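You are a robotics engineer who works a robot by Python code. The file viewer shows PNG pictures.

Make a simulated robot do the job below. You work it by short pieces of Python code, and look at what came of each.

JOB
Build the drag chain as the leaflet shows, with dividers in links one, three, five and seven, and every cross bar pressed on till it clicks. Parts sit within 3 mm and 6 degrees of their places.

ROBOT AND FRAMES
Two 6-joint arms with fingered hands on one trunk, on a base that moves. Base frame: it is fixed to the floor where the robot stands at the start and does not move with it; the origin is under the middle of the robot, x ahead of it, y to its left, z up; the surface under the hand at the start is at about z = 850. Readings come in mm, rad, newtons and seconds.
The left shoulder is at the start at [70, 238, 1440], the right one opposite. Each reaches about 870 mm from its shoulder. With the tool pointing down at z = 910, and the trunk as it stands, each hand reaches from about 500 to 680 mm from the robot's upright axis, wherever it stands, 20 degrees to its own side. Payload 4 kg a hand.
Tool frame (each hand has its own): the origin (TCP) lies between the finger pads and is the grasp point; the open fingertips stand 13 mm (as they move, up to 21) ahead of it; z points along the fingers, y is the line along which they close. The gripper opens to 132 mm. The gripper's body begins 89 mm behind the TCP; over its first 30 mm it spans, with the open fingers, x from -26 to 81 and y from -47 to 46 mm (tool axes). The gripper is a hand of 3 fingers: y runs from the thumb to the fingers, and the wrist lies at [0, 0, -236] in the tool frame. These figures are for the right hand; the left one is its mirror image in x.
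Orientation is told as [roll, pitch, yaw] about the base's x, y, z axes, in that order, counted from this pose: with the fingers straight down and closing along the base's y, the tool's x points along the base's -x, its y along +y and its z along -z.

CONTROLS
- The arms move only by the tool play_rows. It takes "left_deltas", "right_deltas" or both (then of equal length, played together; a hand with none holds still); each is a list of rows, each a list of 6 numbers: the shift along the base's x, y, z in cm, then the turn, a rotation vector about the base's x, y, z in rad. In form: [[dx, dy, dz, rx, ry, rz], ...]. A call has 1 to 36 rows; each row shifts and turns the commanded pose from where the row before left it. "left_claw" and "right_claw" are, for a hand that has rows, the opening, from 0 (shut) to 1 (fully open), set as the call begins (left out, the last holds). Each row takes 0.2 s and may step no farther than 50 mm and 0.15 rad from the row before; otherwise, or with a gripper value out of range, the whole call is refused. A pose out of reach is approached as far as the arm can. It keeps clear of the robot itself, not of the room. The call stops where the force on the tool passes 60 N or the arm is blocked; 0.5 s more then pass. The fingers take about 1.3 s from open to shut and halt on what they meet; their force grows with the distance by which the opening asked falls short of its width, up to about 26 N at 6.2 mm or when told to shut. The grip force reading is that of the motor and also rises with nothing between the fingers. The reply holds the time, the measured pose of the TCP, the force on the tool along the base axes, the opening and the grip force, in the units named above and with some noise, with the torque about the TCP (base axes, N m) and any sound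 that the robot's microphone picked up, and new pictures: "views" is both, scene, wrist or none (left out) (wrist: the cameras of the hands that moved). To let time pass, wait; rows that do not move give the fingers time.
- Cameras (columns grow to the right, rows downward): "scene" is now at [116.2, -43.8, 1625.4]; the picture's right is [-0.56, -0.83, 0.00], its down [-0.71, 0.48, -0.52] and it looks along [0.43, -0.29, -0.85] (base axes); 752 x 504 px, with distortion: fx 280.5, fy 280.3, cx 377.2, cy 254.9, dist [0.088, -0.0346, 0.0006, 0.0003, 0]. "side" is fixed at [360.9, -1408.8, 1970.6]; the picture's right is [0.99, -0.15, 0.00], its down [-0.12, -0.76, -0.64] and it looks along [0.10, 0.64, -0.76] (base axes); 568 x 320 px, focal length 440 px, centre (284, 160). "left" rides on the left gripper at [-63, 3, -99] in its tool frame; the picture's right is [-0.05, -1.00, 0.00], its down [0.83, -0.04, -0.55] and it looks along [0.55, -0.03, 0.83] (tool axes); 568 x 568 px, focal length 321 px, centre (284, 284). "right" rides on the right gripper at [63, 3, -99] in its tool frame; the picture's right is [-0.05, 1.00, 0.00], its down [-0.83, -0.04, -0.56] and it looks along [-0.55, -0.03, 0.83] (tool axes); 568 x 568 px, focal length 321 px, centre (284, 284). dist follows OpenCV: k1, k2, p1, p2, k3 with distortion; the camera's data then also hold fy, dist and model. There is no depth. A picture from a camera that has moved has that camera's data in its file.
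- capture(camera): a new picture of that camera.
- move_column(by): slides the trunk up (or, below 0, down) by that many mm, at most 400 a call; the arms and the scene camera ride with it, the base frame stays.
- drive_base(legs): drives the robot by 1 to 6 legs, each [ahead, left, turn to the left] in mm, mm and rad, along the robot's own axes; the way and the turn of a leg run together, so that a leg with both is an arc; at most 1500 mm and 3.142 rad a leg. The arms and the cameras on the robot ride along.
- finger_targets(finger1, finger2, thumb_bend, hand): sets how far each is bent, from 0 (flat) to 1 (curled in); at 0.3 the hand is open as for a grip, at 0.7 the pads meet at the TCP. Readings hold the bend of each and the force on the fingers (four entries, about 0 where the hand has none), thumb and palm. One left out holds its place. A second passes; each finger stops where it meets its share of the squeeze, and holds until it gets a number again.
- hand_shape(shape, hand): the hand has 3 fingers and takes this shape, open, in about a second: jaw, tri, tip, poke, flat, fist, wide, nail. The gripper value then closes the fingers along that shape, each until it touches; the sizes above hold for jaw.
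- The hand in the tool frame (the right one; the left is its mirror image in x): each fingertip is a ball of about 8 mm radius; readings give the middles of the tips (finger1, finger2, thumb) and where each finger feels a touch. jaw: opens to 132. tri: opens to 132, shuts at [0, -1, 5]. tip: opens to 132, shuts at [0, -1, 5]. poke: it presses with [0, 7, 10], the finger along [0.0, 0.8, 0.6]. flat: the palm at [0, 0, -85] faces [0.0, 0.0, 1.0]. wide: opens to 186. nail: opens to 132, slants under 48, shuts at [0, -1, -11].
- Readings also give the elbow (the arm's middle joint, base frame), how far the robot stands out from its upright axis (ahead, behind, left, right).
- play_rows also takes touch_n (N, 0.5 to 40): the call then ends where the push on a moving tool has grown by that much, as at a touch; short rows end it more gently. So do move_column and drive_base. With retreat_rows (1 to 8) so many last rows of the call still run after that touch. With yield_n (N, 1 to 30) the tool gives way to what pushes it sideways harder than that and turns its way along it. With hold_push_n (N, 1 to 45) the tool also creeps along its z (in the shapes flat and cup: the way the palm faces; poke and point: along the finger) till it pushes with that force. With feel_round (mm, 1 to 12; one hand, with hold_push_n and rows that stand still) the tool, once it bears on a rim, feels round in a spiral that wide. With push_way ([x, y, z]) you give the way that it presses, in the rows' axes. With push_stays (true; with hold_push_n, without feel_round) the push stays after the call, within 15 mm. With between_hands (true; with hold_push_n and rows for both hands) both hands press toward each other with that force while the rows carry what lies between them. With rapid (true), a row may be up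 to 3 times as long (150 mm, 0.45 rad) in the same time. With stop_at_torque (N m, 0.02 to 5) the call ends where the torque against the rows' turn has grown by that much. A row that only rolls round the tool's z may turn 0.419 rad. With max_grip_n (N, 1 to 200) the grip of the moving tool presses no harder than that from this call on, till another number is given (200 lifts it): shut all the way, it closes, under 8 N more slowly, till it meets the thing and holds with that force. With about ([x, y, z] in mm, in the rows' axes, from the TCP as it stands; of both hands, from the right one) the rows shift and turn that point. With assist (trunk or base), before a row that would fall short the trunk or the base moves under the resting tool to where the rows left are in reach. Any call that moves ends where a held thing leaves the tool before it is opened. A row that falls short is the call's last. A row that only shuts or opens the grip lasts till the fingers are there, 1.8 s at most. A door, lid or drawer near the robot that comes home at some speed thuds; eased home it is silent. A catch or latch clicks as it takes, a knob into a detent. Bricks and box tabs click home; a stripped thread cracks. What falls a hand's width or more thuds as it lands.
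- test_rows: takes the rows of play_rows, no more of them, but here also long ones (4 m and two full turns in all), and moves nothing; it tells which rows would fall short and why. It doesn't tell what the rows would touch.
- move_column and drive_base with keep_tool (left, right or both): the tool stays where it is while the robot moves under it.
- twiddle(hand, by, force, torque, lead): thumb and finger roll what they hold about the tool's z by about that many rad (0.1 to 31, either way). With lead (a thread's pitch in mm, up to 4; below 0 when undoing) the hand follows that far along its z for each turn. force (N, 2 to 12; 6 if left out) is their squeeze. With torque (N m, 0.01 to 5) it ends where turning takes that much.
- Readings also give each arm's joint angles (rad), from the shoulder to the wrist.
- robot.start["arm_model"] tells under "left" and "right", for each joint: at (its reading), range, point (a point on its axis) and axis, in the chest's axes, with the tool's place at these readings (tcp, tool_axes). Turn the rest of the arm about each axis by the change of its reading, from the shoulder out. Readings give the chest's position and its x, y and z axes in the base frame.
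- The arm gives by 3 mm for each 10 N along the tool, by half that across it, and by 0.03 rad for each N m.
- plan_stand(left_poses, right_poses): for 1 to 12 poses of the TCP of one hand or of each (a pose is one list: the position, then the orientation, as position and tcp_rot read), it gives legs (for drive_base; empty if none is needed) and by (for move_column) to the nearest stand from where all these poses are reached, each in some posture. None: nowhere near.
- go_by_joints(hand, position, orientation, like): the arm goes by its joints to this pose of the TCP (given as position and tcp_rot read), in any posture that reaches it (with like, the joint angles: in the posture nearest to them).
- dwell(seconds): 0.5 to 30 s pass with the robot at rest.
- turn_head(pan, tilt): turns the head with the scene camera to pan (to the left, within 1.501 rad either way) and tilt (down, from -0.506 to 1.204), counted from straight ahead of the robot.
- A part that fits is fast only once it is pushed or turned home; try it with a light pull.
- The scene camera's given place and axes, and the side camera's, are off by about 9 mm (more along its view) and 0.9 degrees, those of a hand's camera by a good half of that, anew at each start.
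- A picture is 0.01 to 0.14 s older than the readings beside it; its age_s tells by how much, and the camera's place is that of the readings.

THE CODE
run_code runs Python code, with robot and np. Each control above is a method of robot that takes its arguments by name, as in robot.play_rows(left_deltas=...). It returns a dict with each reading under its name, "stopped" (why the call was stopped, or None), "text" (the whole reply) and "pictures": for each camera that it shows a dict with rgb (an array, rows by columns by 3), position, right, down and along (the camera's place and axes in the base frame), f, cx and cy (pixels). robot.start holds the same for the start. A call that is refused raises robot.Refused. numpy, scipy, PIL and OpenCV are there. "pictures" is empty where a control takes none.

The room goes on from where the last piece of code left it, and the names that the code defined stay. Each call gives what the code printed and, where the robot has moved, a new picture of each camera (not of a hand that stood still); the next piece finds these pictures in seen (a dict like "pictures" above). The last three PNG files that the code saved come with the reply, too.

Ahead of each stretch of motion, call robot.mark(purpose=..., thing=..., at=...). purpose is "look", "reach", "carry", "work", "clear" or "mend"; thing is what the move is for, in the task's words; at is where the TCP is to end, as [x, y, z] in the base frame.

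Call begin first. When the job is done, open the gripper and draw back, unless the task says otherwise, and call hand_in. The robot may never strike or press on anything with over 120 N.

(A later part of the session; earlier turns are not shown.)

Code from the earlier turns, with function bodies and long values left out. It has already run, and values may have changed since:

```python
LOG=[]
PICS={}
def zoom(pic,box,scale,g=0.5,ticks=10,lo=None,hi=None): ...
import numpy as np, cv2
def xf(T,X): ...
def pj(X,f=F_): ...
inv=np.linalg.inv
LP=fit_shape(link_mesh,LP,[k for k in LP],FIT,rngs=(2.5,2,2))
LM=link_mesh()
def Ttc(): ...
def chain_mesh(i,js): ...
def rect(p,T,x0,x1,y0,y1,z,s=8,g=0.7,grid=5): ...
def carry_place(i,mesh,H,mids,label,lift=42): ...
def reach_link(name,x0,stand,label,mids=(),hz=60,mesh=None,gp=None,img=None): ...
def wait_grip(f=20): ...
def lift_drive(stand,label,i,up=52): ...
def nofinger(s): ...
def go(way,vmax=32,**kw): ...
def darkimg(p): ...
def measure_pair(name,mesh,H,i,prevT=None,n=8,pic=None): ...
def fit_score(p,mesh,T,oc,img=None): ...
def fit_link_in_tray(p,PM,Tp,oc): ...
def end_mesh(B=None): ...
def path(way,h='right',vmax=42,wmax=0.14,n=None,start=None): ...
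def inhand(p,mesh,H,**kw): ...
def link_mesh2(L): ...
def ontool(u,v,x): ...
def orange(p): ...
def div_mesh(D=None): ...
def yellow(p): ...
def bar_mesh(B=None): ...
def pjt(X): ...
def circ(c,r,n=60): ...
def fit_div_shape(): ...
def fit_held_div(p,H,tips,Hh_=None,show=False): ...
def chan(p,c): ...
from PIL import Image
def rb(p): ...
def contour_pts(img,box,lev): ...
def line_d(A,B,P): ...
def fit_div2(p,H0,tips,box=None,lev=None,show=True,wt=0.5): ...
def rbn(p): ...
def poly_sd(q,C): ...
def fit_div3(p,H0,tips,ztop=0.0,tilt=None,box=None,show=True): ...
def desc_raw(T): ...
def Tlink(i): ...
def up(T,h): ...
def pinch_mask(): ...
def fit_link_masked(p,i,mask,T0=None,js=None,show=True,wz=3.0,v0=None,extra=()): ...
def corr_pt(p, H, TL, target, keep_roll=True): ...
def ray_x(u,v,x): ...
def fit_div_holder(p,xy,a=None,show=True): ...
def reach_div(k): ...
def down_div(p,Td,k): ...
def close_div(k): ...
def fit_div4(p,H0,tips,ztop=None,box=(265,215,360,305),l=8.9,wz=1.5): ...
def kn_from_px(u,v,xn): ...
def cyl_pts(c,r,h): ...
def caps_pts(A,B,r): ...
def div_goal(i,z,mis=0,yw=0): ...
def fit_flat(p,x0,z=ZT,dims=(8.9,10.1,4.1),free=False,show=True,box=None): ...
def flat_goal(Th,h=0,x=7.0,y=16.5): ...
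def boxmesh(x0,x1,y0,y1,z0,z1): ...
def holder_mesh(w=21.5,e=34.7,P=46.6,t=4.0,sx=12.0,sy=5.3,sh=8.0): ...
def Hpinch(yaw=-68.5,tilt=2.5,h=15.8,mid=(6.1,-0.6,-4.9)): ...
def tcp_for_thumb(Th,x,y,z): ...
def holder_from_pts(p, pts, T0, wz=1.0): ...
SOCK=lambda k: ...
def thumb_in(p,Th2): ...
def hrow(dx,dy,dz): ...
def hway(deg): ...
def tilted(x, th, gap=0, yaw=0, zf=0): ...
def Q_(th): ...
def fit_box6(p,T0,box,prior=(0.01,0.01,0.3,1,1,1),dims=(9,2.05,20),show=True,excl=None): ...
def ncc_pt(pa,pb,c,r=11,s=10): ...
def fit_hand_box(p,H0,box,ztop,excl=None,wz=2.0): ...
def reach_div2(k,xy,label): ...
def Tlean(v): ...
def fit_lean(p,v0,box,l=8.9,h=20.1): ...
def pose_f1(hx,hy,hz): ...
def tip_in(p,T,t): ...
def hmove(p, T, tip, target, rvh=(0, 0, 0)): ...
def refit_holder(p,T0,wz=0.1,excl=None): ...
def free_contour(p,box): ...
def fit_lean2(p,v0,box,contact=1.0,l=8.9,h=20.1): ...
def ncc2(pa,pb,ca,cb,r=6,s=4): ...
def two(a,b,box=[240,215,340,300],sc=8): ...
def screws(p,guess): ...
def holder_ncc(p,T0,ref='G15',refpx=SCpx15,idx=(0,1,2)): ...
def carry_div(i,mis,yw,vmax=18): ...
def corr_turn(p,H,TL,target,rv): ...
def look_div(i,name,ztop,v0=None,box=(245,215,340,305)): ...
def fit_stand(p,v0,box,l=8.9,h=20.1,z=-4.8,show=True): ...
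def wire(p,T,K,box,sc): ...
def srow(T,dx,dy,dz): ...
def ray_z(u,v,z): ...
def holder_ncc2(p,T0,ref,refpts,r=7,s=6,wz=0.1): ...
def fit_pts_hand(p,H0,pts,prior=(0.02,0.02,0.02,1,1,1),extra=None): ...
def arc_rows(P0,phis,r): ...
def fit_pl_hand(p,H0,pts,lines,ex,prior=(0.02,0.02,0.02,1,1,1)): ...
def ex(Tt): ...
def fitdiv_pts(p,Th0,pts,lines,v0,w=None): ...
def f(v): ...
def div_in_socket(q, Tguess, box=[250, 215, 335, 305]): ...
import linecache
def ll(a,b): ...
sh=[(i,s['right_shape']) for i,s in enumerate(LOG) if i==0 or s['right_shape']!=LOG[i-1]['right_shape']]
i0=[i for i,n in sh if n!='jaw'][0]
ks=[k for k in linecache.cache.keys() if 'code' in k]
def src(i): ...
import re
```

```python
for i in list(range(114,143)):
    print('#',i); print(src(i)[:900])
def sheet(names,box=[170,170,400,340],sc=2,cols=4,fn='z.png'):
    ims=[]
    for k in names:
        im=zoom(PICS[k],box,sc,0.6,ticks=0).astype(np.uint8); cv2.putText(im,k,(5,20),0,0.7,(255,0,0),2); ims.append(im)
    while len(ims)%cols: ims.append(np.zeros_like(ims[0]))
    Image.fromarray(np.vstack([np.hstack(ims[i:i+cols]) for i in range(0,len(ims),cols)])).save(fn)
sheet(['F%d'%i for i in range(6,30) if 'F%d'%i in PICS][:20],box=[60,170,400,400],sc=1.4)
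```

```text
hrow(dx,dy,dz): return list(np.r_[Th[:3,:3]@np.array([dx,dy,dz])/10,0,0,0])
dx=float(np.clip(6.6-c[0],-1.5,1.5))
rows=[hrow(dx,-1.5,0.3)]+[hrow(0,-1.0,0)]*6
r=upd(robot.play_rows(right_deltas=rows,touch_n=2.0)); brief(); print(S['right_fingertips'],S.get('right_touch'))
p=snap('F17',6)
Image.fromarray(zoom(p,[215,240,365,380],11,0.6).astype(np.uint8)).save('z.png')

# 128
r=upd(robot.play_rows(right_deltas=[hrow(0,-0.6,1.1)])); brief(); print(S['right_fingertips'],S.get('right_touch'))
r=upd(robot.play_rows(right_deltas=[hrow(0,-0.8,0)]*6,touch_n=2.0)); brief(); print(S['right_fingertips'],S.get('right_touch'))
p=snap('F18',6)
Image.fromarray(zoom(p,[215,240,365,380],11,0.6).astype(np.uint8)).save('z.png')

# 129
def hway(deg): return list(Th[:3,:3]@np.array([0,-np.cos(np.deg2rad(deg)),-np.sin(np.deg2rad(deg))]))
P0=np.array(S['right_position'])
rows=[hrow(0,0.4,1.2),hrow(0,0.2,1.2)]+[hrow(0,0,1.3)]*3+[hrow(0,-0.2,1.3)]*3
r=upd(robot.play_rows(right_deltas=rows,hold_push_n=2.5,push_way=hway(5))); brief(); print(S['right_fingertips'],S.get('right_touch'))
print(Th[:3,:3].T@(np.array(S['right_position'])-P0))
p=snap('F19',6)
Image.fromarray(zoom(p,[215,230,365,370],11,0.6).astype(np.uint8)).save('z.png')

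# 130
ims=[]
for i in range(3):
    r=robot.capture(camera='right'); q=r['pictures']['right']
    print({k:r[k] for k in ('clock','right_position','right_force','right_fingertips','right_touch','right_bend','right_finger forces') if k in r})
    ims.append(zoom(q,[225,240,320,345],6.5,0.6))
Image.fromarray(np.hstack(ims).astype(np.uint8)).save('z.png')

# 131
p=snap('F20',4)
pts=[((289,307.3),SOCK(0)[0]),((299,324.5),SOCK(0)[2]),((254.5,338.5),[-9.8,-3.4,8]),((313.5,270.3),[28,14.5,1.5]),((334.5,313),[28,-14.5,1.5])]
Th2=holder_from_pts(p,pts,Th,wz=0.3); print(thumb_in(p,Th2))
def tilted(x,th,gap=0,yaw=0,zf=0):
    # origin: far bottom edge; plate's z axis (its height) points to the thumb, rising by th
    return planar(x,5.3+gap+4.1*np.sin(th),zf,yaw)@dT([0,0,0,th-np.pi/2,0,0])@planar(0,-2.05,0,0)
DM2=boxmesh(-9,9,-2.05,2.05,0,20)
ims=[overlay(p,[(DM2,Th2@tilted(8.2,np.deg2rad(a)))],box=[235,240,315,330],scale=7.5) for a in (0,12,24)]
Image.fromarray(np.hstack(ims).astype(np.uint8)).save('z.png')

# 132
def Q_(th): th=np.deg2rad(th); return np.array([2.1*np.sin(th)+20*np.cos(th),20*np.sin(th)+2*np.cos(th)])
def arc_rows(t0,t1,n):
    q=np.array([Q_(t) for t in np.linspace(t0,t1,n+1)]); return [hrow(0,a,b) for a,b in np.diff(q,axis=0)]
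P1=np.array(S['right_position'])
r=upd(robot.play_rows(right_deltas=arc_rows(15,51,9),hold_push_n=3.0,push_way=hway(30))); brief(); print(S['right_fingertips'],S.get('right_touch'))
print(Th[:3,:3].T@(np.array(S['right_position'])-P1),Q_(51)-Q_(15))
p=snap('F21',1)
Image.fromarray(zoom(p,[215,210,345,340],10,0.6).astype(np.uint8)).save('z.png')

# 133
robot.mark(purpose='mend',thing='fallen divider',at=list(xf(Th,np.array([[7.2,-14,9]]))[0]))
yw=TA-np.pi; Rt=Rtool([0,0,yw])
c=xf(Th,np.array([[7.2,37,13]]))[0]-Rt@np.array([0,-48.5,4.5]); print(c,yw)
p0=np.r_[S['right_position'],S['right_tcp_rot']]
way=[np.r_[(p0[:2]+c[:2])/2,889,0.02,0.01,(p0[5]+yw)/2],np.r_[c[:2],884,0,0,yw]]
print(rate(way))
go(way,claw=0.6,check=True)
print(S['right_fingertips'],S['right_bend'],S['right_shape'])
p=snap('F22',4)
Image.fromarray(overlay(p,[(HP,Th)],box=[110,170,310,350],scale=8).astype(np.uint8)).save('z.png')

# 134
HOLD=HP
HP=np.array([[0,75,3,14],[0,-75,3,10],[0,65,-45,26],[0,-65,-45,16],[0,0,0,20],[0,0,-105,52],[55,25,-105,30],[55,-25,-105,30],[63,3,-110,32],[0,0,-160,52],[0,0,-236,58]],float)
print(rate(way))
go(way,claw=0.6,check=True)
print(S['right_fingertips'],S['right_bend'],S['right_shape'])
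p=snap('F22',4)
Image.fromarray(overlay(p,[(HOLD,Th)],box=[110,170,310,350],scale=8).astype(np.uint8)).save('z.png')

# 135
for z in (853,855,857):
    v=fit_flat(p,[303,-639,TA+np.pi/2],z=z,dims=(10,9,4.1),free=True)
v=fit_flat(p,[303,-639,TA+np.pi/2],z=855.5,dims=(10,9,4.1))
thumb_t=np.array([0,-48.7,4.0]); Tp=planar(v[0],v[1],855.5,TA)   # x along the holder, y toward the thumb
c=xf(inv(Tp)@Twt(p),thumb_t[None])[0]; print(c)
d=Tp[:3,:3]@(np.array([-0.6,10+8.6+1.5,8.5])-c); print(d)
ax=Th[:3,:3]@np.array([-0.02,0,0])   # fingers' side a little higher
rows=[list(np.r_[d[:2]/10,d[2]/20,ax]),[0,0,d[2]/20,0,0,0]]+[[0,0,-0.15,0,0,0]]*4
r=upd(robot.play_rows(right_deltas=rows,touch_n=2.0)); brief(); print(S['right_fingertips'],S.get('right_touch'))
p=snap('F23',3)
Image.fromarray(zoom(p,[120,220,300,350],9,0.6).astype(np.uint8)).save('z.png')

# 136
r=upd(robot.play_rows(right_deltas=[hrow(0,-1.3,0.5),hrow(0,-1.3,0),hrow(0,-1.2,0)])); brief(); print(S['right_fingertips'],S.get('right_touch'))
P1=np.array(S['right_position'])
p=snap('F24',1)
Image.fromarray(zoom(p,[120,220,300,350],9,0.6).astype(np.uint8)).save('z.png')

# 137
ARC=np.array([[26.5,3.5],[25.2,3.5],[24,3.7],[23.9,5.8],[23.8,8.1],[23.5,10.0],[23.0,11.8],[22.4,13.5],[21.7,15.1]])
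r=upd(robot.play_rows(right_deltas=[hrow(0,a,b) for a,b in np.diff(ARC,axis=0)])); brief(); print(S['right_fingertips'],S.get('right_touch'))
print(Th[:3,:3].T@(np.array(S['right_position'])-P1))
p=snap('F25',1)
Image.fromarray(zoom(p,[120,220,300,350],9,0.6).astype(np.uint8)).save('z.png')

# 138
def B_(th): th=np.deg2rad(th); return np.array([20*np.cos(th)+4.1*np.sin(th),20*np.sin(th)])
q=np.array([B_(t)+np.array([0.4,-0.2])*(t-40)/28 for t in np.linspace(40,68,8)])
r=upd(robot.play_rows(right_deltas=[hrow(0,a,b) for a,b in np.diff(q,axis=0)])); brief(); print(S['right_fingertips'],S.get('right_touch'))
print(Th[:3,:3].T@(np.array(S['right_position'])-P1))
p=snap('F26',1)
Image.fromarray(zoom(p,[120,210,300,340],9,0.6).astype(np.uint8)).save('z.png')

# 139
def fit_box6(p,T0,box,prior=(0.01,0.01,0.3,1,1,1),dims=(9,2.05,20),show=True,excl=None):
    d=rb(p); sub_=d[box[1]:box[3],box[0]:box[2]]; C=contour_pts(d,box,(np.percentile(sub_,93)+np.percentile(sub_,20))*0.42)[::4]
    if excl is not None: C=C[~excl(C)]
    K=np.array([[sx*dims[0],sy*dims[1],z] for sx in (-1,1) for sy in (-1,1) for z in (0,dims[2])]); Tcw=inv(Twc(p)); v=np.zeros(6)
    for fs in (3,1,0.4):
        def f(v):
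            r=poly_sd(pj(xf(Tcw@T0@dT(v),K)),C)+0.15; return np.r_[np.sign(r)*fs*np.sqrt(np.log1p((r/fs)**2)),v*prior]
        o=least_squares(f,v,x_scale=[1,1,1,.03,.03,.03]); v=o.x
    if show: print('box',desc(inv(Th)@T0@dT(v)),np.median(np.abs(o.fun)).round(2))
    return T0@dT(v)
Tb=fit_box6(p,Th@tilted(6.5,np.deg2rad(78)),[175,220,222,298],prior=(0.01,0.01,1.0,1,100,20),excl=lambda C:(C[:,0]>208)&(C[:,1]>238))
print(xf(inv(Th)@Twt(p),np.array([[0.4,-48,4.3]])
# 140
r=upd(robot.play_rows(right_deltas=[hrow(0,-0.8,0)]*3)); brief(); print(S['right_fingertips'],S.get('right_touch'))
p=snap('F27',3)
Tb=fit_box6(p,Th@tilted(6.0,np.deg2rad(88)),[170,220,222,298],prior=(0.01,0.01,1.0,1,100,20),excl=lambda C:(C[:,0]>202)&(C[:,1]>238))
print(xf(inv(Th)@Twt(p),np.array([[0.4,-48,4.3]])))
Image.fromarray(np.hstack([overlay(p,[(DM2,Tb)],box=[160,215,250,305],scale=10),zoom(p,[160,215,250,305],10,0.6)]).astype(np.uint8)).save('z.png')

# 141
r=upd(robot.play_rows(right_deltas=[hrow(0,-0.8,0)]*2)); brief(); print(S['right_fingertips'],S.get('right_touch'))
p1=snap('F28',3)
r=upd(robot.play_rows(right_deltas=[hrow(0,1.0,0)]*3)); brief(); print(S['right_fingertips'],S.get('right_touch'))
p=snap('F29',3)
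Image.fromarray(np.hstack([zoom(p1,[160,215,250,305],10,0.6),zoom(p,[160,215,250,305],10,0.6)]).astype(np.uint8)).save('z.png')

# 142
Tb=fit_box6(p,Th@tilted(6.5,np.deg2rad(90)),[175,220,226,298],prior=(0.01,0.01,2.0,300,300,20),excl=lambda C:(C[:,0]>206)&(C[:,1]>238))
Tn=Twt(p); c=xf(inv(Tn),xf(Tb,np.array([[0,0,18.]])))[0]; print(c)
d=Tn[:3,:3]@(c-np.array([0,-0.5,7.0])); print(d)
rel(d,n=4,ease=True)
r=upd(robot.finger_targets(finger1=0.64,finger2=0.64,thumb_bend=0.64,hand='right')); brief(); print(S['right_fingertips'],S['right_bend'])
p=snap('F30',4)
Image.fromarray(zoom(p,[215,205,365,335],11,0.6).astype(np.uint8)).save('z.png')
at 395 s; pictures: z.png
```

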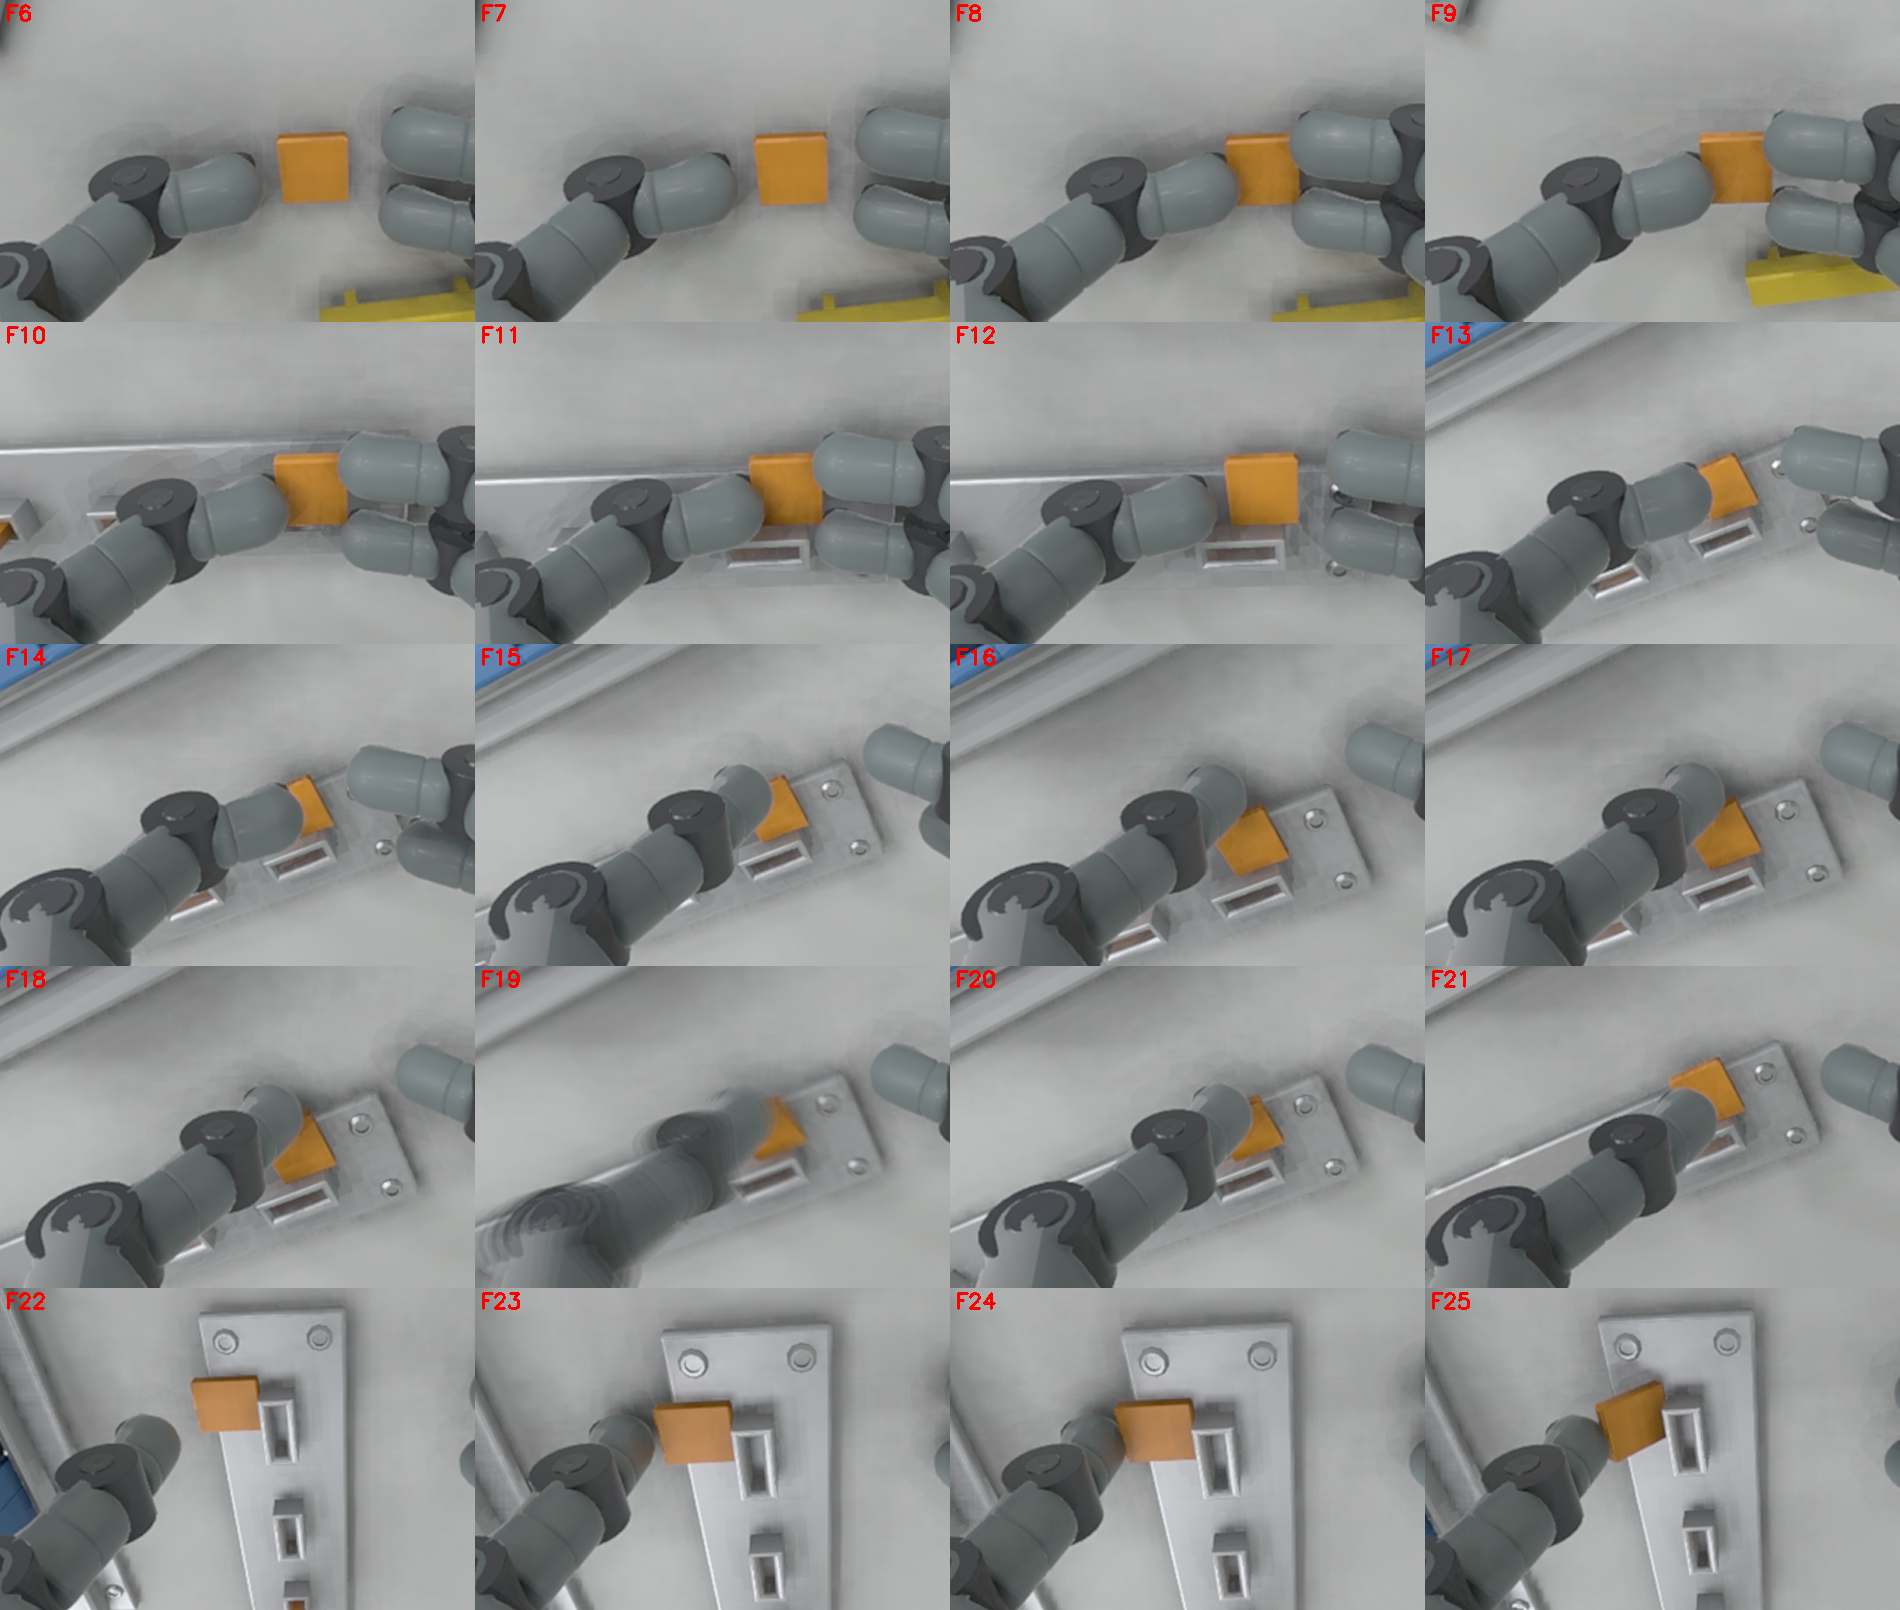

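```python
print(LP); print(type(LM), [a for a in dir(LM) if not a.startswith('_')])
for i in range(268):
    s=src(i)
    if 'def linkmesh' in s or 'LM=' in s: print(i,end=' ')
Image.fromarray(np.hstack([zoom(PICS['H14'],[150,220,420,400],4,0.5),zoom(PICS['H5'],[150,220,420,400],4,0.5)]).astype(np.uint8)).save('z.png')
print(PICS['H14']['S']['right_fingertips'],PICS['H5']['S']['right_fingertips'])
sheet(['H%d'%i for i in range(1,17)],box=[200,190,380,340],sc=2.6,fn='y.png')
```

```text
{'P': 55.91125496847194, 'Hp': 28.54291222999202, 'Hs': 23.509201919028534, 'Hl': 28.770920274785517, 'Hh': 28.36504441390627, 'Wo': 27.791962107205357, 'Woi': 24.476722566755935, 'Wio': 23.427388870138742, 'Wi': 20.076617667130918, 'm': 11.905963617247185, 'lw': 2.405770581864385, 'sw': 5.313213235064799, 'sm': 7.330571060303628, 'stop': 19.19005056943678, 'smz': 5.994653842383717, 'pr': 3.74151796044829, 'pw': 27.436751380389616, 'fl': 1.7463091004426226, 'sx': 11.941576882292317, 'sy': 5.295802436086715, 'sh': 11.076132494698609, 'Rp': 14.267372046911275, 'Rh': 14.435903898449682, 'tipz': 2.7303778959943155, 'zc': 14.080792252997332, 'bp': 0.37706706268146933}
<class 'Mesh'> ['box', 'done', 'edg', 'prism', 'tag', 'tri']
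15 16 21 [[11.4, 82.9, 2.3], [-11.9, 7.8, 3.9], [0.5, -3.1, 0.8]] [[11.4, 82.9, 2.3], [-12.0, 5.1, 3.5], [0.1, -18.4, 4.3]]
at 395 s; pictures: y.png
```

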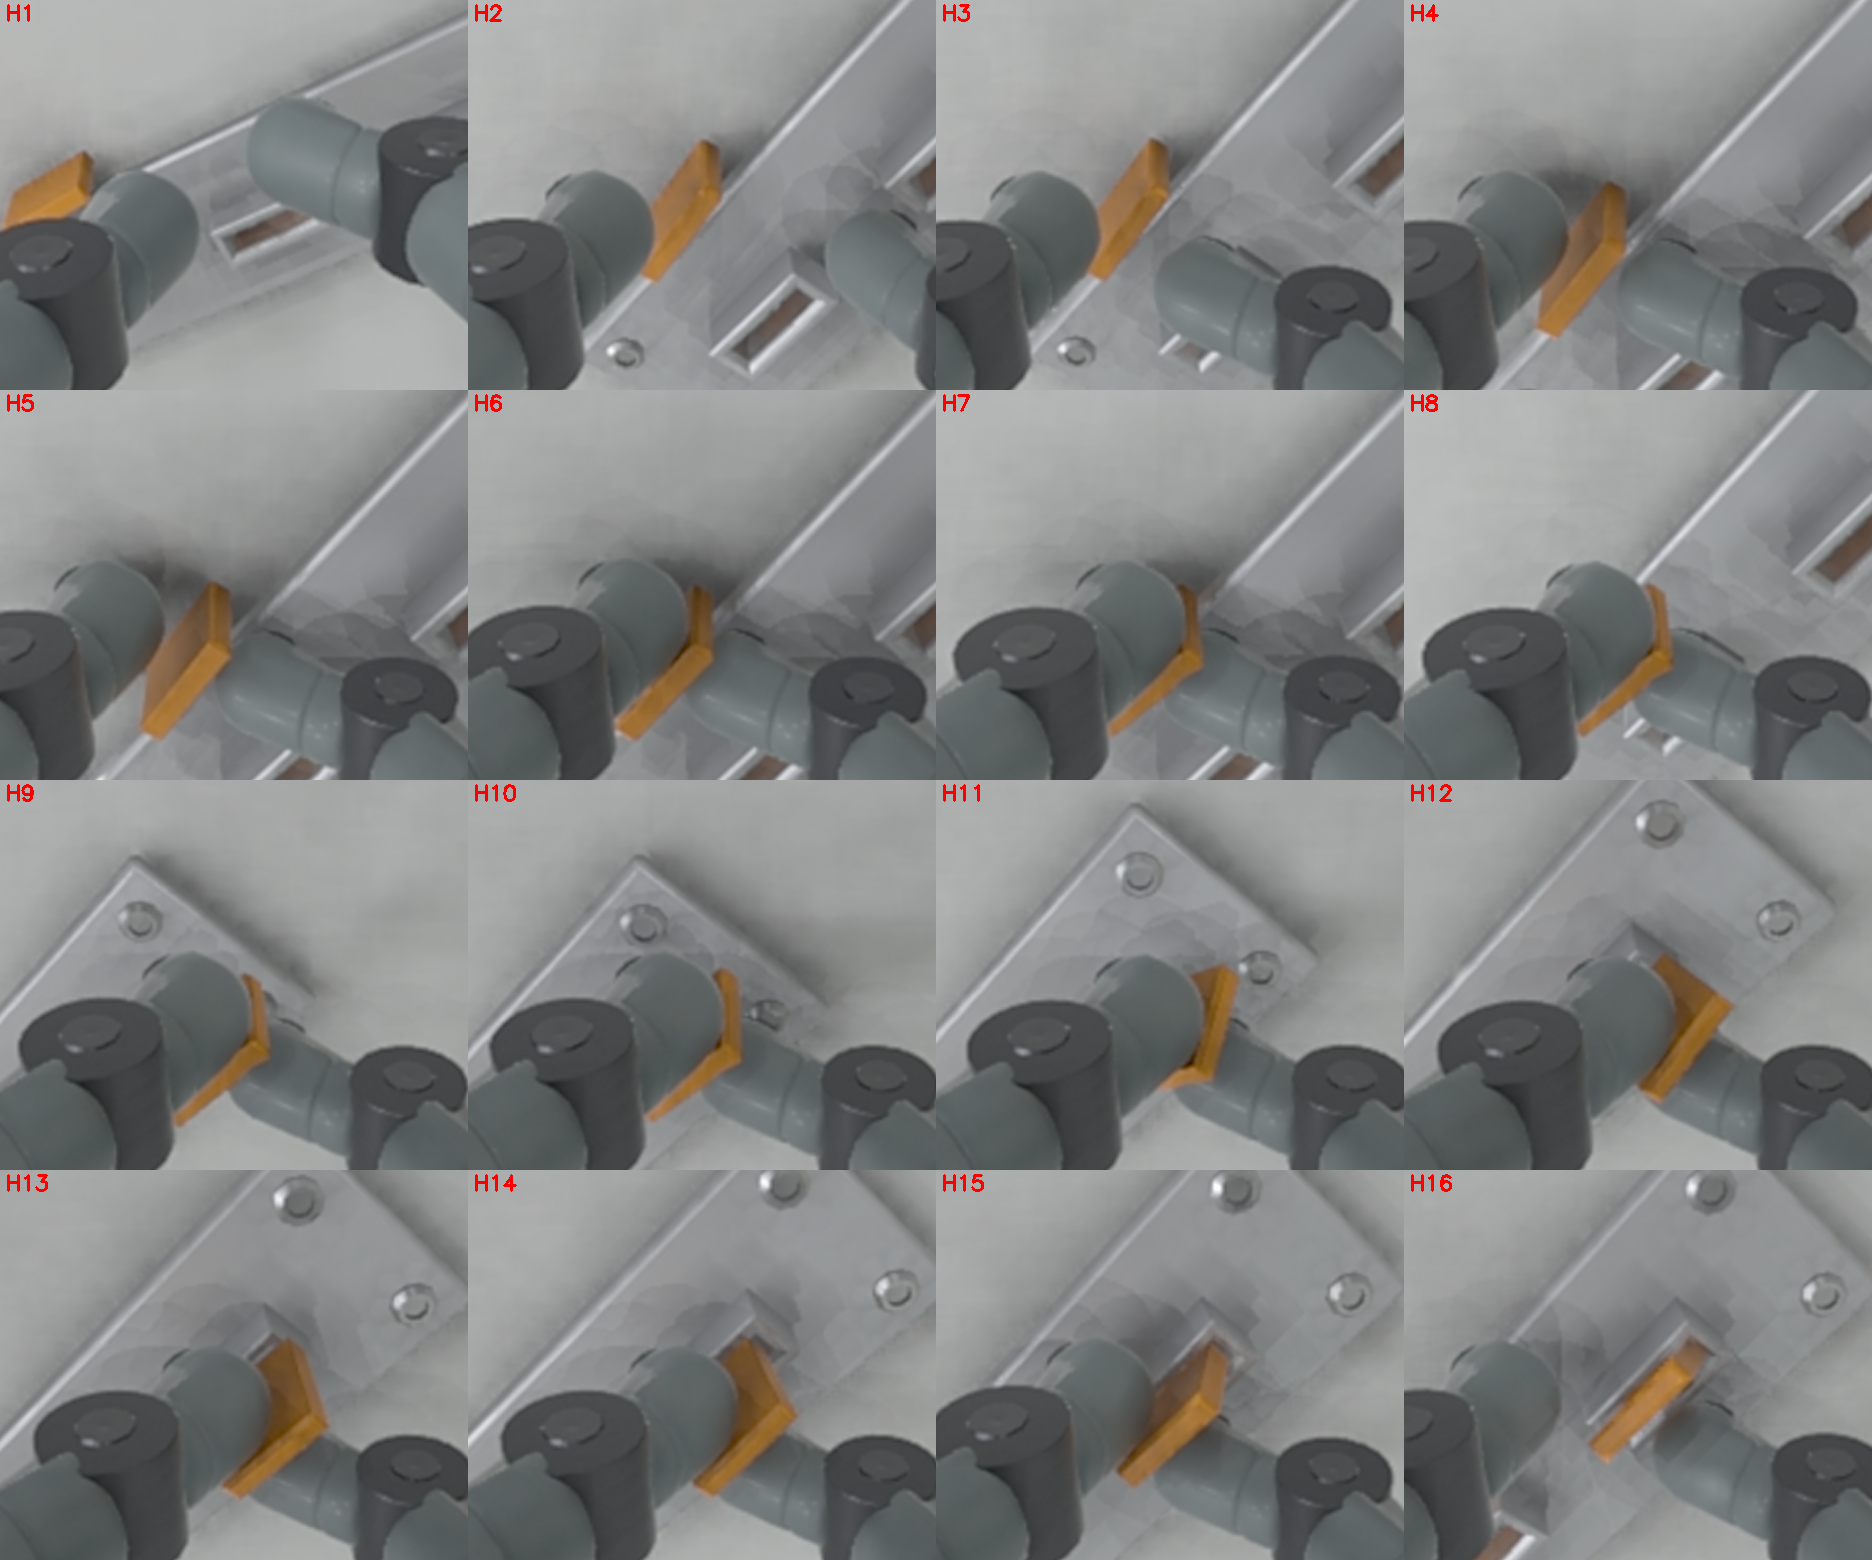

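```python
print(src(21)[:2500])
q=PICS['H8']; print(q['S']['right_fingertips'],q['S']['right_bend'])
im=zoom(q,[130,220,440,420],6,0.5)
Tct=inv(Ttc())
for t_ in q['S']['right_fingertips'][1:]:
    c=xf(Tct,np.array([t_]))[0]; u=pj(c[None])[0]; cv2.circle(im,tuple(((u-[130,220])*6).round().astype(int).tolist()),int(8*321/np.linalg.norm(c)*6),(255,0,0),1)
Image.fromarray(im.astype(np.uint8)).save('z.png')
```

```text
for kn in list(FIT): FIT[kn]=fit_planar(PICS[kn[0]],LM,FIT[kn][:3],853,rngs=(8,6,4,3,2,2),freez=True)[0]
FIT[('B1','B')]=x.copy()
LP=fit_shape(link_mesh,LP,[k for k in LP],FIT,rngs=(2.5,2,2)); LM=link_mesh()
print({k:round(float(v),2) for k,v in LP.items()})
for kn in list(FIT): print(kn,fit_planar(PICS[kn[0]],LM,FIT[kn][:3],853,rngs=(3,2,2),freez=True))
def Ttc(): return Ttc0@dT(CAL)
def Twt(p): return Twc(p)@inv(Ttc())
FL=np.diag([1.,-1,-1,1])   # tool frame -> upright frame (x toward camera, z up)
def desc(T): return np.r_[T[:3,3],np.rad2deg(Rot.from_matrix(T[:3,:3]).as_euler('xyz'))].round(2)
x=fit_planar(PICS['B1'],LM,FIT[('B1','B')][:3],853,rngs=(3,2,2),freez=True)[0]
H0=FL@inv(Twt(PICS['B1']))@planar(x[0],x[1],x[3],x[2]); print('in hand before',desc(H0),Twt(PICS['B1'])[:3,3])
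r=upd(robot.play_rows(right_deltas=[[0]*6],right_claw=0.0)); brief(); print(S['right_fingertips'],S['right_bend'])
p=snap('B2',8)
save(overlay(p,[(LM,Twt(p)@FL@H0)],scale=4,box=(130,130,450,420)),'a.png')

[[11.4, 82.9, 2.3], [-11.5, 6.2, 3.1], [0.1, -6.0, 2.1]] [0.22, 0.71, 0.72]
at 395 s; pictures: z.png
```

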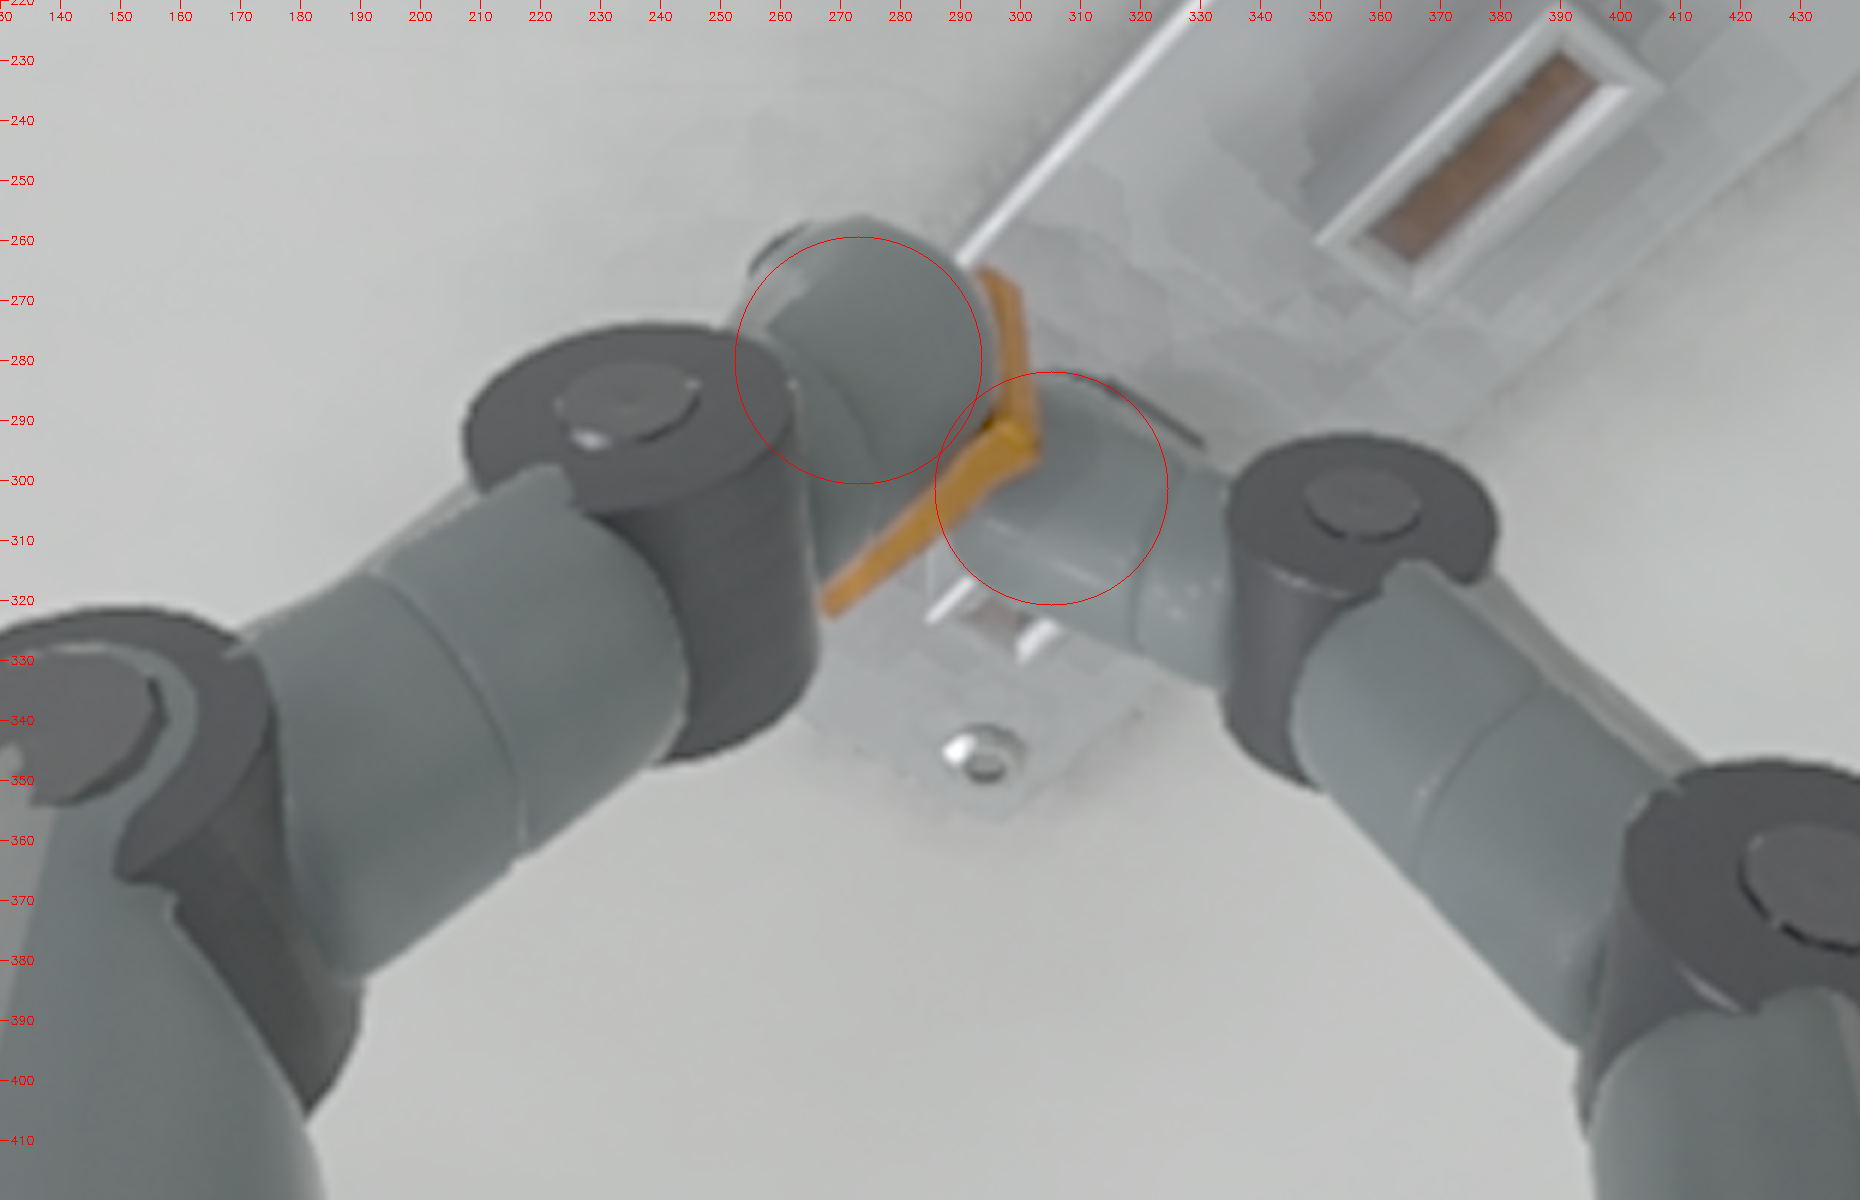

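```python
def back_x(u,x):
    T=Ttc(); d=T[:3,:3]@np.r_[(np.array(u)-284)/321,1]; o=T[:3,3]; t=(x-o[0])/d[0]; return o+t*d,t
for nm,u,xs,rpx in (('th',(235,289.5),(9.5,10.5,11.5),27.7),('f2',(357,306.5),(-3.5,-2.5,-1.5),22.3),('th2',(140,343),(10.5,12),36),('f2b',(432,368),(-2,-1),31)):
    for x in xs:
        P,t=back_x(u,x); print(nm,P.round(1),'r',(rpx*t/321).round(1))
V=np.array(LM.tri).reshape(-1,3)
def wall_pts():
    # surface samples of the link (and its neighbours)
    tr=np.array(LM.tri); out=[]
    for a,b,c in tr:
        n=int(max(np.linalg.norm(b-a),np.linalg.norm(c-a))/0.7)+2
        i,j=np.meshgrid(np.linspace(0,1,n),np.linspace(0,1,n)); m=i+j<=1.0001
        out.append(a+i[m][:,None]*(b-a)+j[m][:,None]*(c-a))
    return np.unique(np.concatenate(out).round(1),axis=0)
LPT=wall_pts(); print(LPT.shape)
for x in range(-44,45,4):
    m=(np.abs(LPT[:,0]-x)<0.5)&(LPT[:,1]>15); print(x,[ (round(LPT[m&(np.abs(LPT[:,1]-y)<1.6),2].max(),1) if (m&(np.abs(LPT[:,1]-y)<1.6)).any() else None) for y in (21,26.5)],end='; ')
```

```text
th [  9.5 -17.1 -16.6] r 8.9
th [ 10.5 -16.8 -18. ] r 8.8
th [ 11.5 -16.5 -19.5] r 8.6
f2 [ -3.5  23.8 -11.3] r 7.9
f2 [ -2.5  23.5 -12.5] r 7.8
f2 [ -1.5  23.2 -13.8] r 7.7
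th2 [ 10.5 -38.6 -40.8] r 9.3
th2 [ 12.  -37.5 -42.4] r 9.1
f2b [ -2.   38.5 -41.2] r 8.4
f2b [ -1.  38. -42.] r 8.3
(141306, 3)
-44 [None, None]; -40 [22.3, None]; -36 [26.2, None]; -32 [28.1, 14.6]; -28 [28.5, 17.8]; -24 [28.5, 14.9]; -20 [28.5, None]; -16 [28.5, None]; -12 [28.8, 28.8]; -8 [23.5, 23.5]; -4 [23.5, 23.5]; 0 [23.5, 23.5]; 4 [23.5, 23.5]; 8 [23.5, 23.5]; 12 [28.8, 28.8]; 16 [None, 28.4]; 20 [None, 28.4]; 24 [None, 28.4]; 28 [None, 28.4]; 32 [None, 27.8]; 36 [None, 26.1]; 40 [None, 22.3]; 44 [None, None];
at 395 s; pictures: none, as the robot has not moved
```

```python
P_=LP['P']
ENV=np.concatenate([LPT,LPT+[P_,0,0],LPT-[P_,0,0]]); ENV=ENV[(np.abs(ENV[:,0])<45)&(ENV[:,2]>9)]
def segd(P,a,b):
    d=b-a; t=np.clip(((P-a)@d)/(d@d),0,1); return np.linalg.norm(P-a-t[:,None]*d,axis=1).min()
def clear_face(xc,zc,sx,opn=0.0):
    # finger toward +y and sx*x, thumb the other way
    f0=np.array([xc,8.45+opn,zc]); fd=np.array([sx*0.54,0.51,0.67])*23
    t0=np.array([xc,-9.45-opn,zc]); td=np.array([-sx*0.34,-0.35,0.873])*23
    return segd(ENV,f0,f0+fd)-8, segd(ENV,t0,t0+td)-9
for sx in (1,-1):
    for xc in (0,-3*sx,-5*sx):
        print(sx,xc,[(z,tuple(np.round(clear_face(xc,z,sx),1))) for z in (19,21,23,25,27)])
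print('opened',[(z,tuple(np.round(clear_face(-2,z,1,2.2),1))) for z in (19,21,23,25,27)])
# three-finger face pinch, square to the link
def clear3(zc):
    fd=np.array([0,0.74,0.67])*23; td=np.array([0,-0.48,0.877])*23
    return [segd(ENV,np.array([x,8,zc]),np.array([x,8,zc])+fd)-8 for x in (12,-12)]+[segd(ENV,np.array([0,-9.5,zc]),np.array([0,-9.5,zc])+td)-9]
print([(z,tuple(np.round(clear3(z),1))) for z in (23,25,27,29)])
```

```text
1 0 [(19, (-4.7, -1.3)), (21, (-3.4, -0.3)), (23, (-2.0, 0.6)), (25, (-0.6, 1.4)), (27, (0.9, 2.2))]
1 -3 [(19, (-3.8, -2.5)), (21, (-2.3, -1.6)), (23, (-0.9, -0.7)), (25, (0.6, 0.2)), (27, (2.1, 1.1))]
1 -5 [(19, (-2.6, -2.8)), (21, (-1.2, -2.0)), (23, (0.2, -1.2)), (25, (1.7, -0.4)), (27, (3.2, 0.5))]
-1 0 [(19, (-4.7, -1.3)), (21, (-3.4, -0.3)), (23, (-2.0, 0.6)), (25, (-0.6, 1.4)), (27, (0.9, 2.2))]
-1 3 [(19, (-3.8, -2.5)), (21, (-2.3, -1.6)), (23, (-0.9, -0.7)), (25, (0.6, 0.2)), (27, (2.1, 1.1))]
-1 5 [(19, (-2.6, -2.8)), (21, (-1.2, -2.0)), (23, (0.2, -1.2)), (25, (1.7, -0.4)), (27, (3.2, 0.5))]
opened [(19, (-5.1, -3.9)), (21, (-3.7, -2.9)), (23, (-2.3, -2.0)), (25, (-0.8, -1.0)), (27, (0.7, -0.0))]
[(23, (-4.2, -4.2, 0.1)), (25, (-2.7, -2.7, 1.0)), (27, (-1.2, -1.2, 2.0)), (29, (0.3, 0.3, 2.9))]
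at 395 s; pictures: none, as the robot has not moved
```

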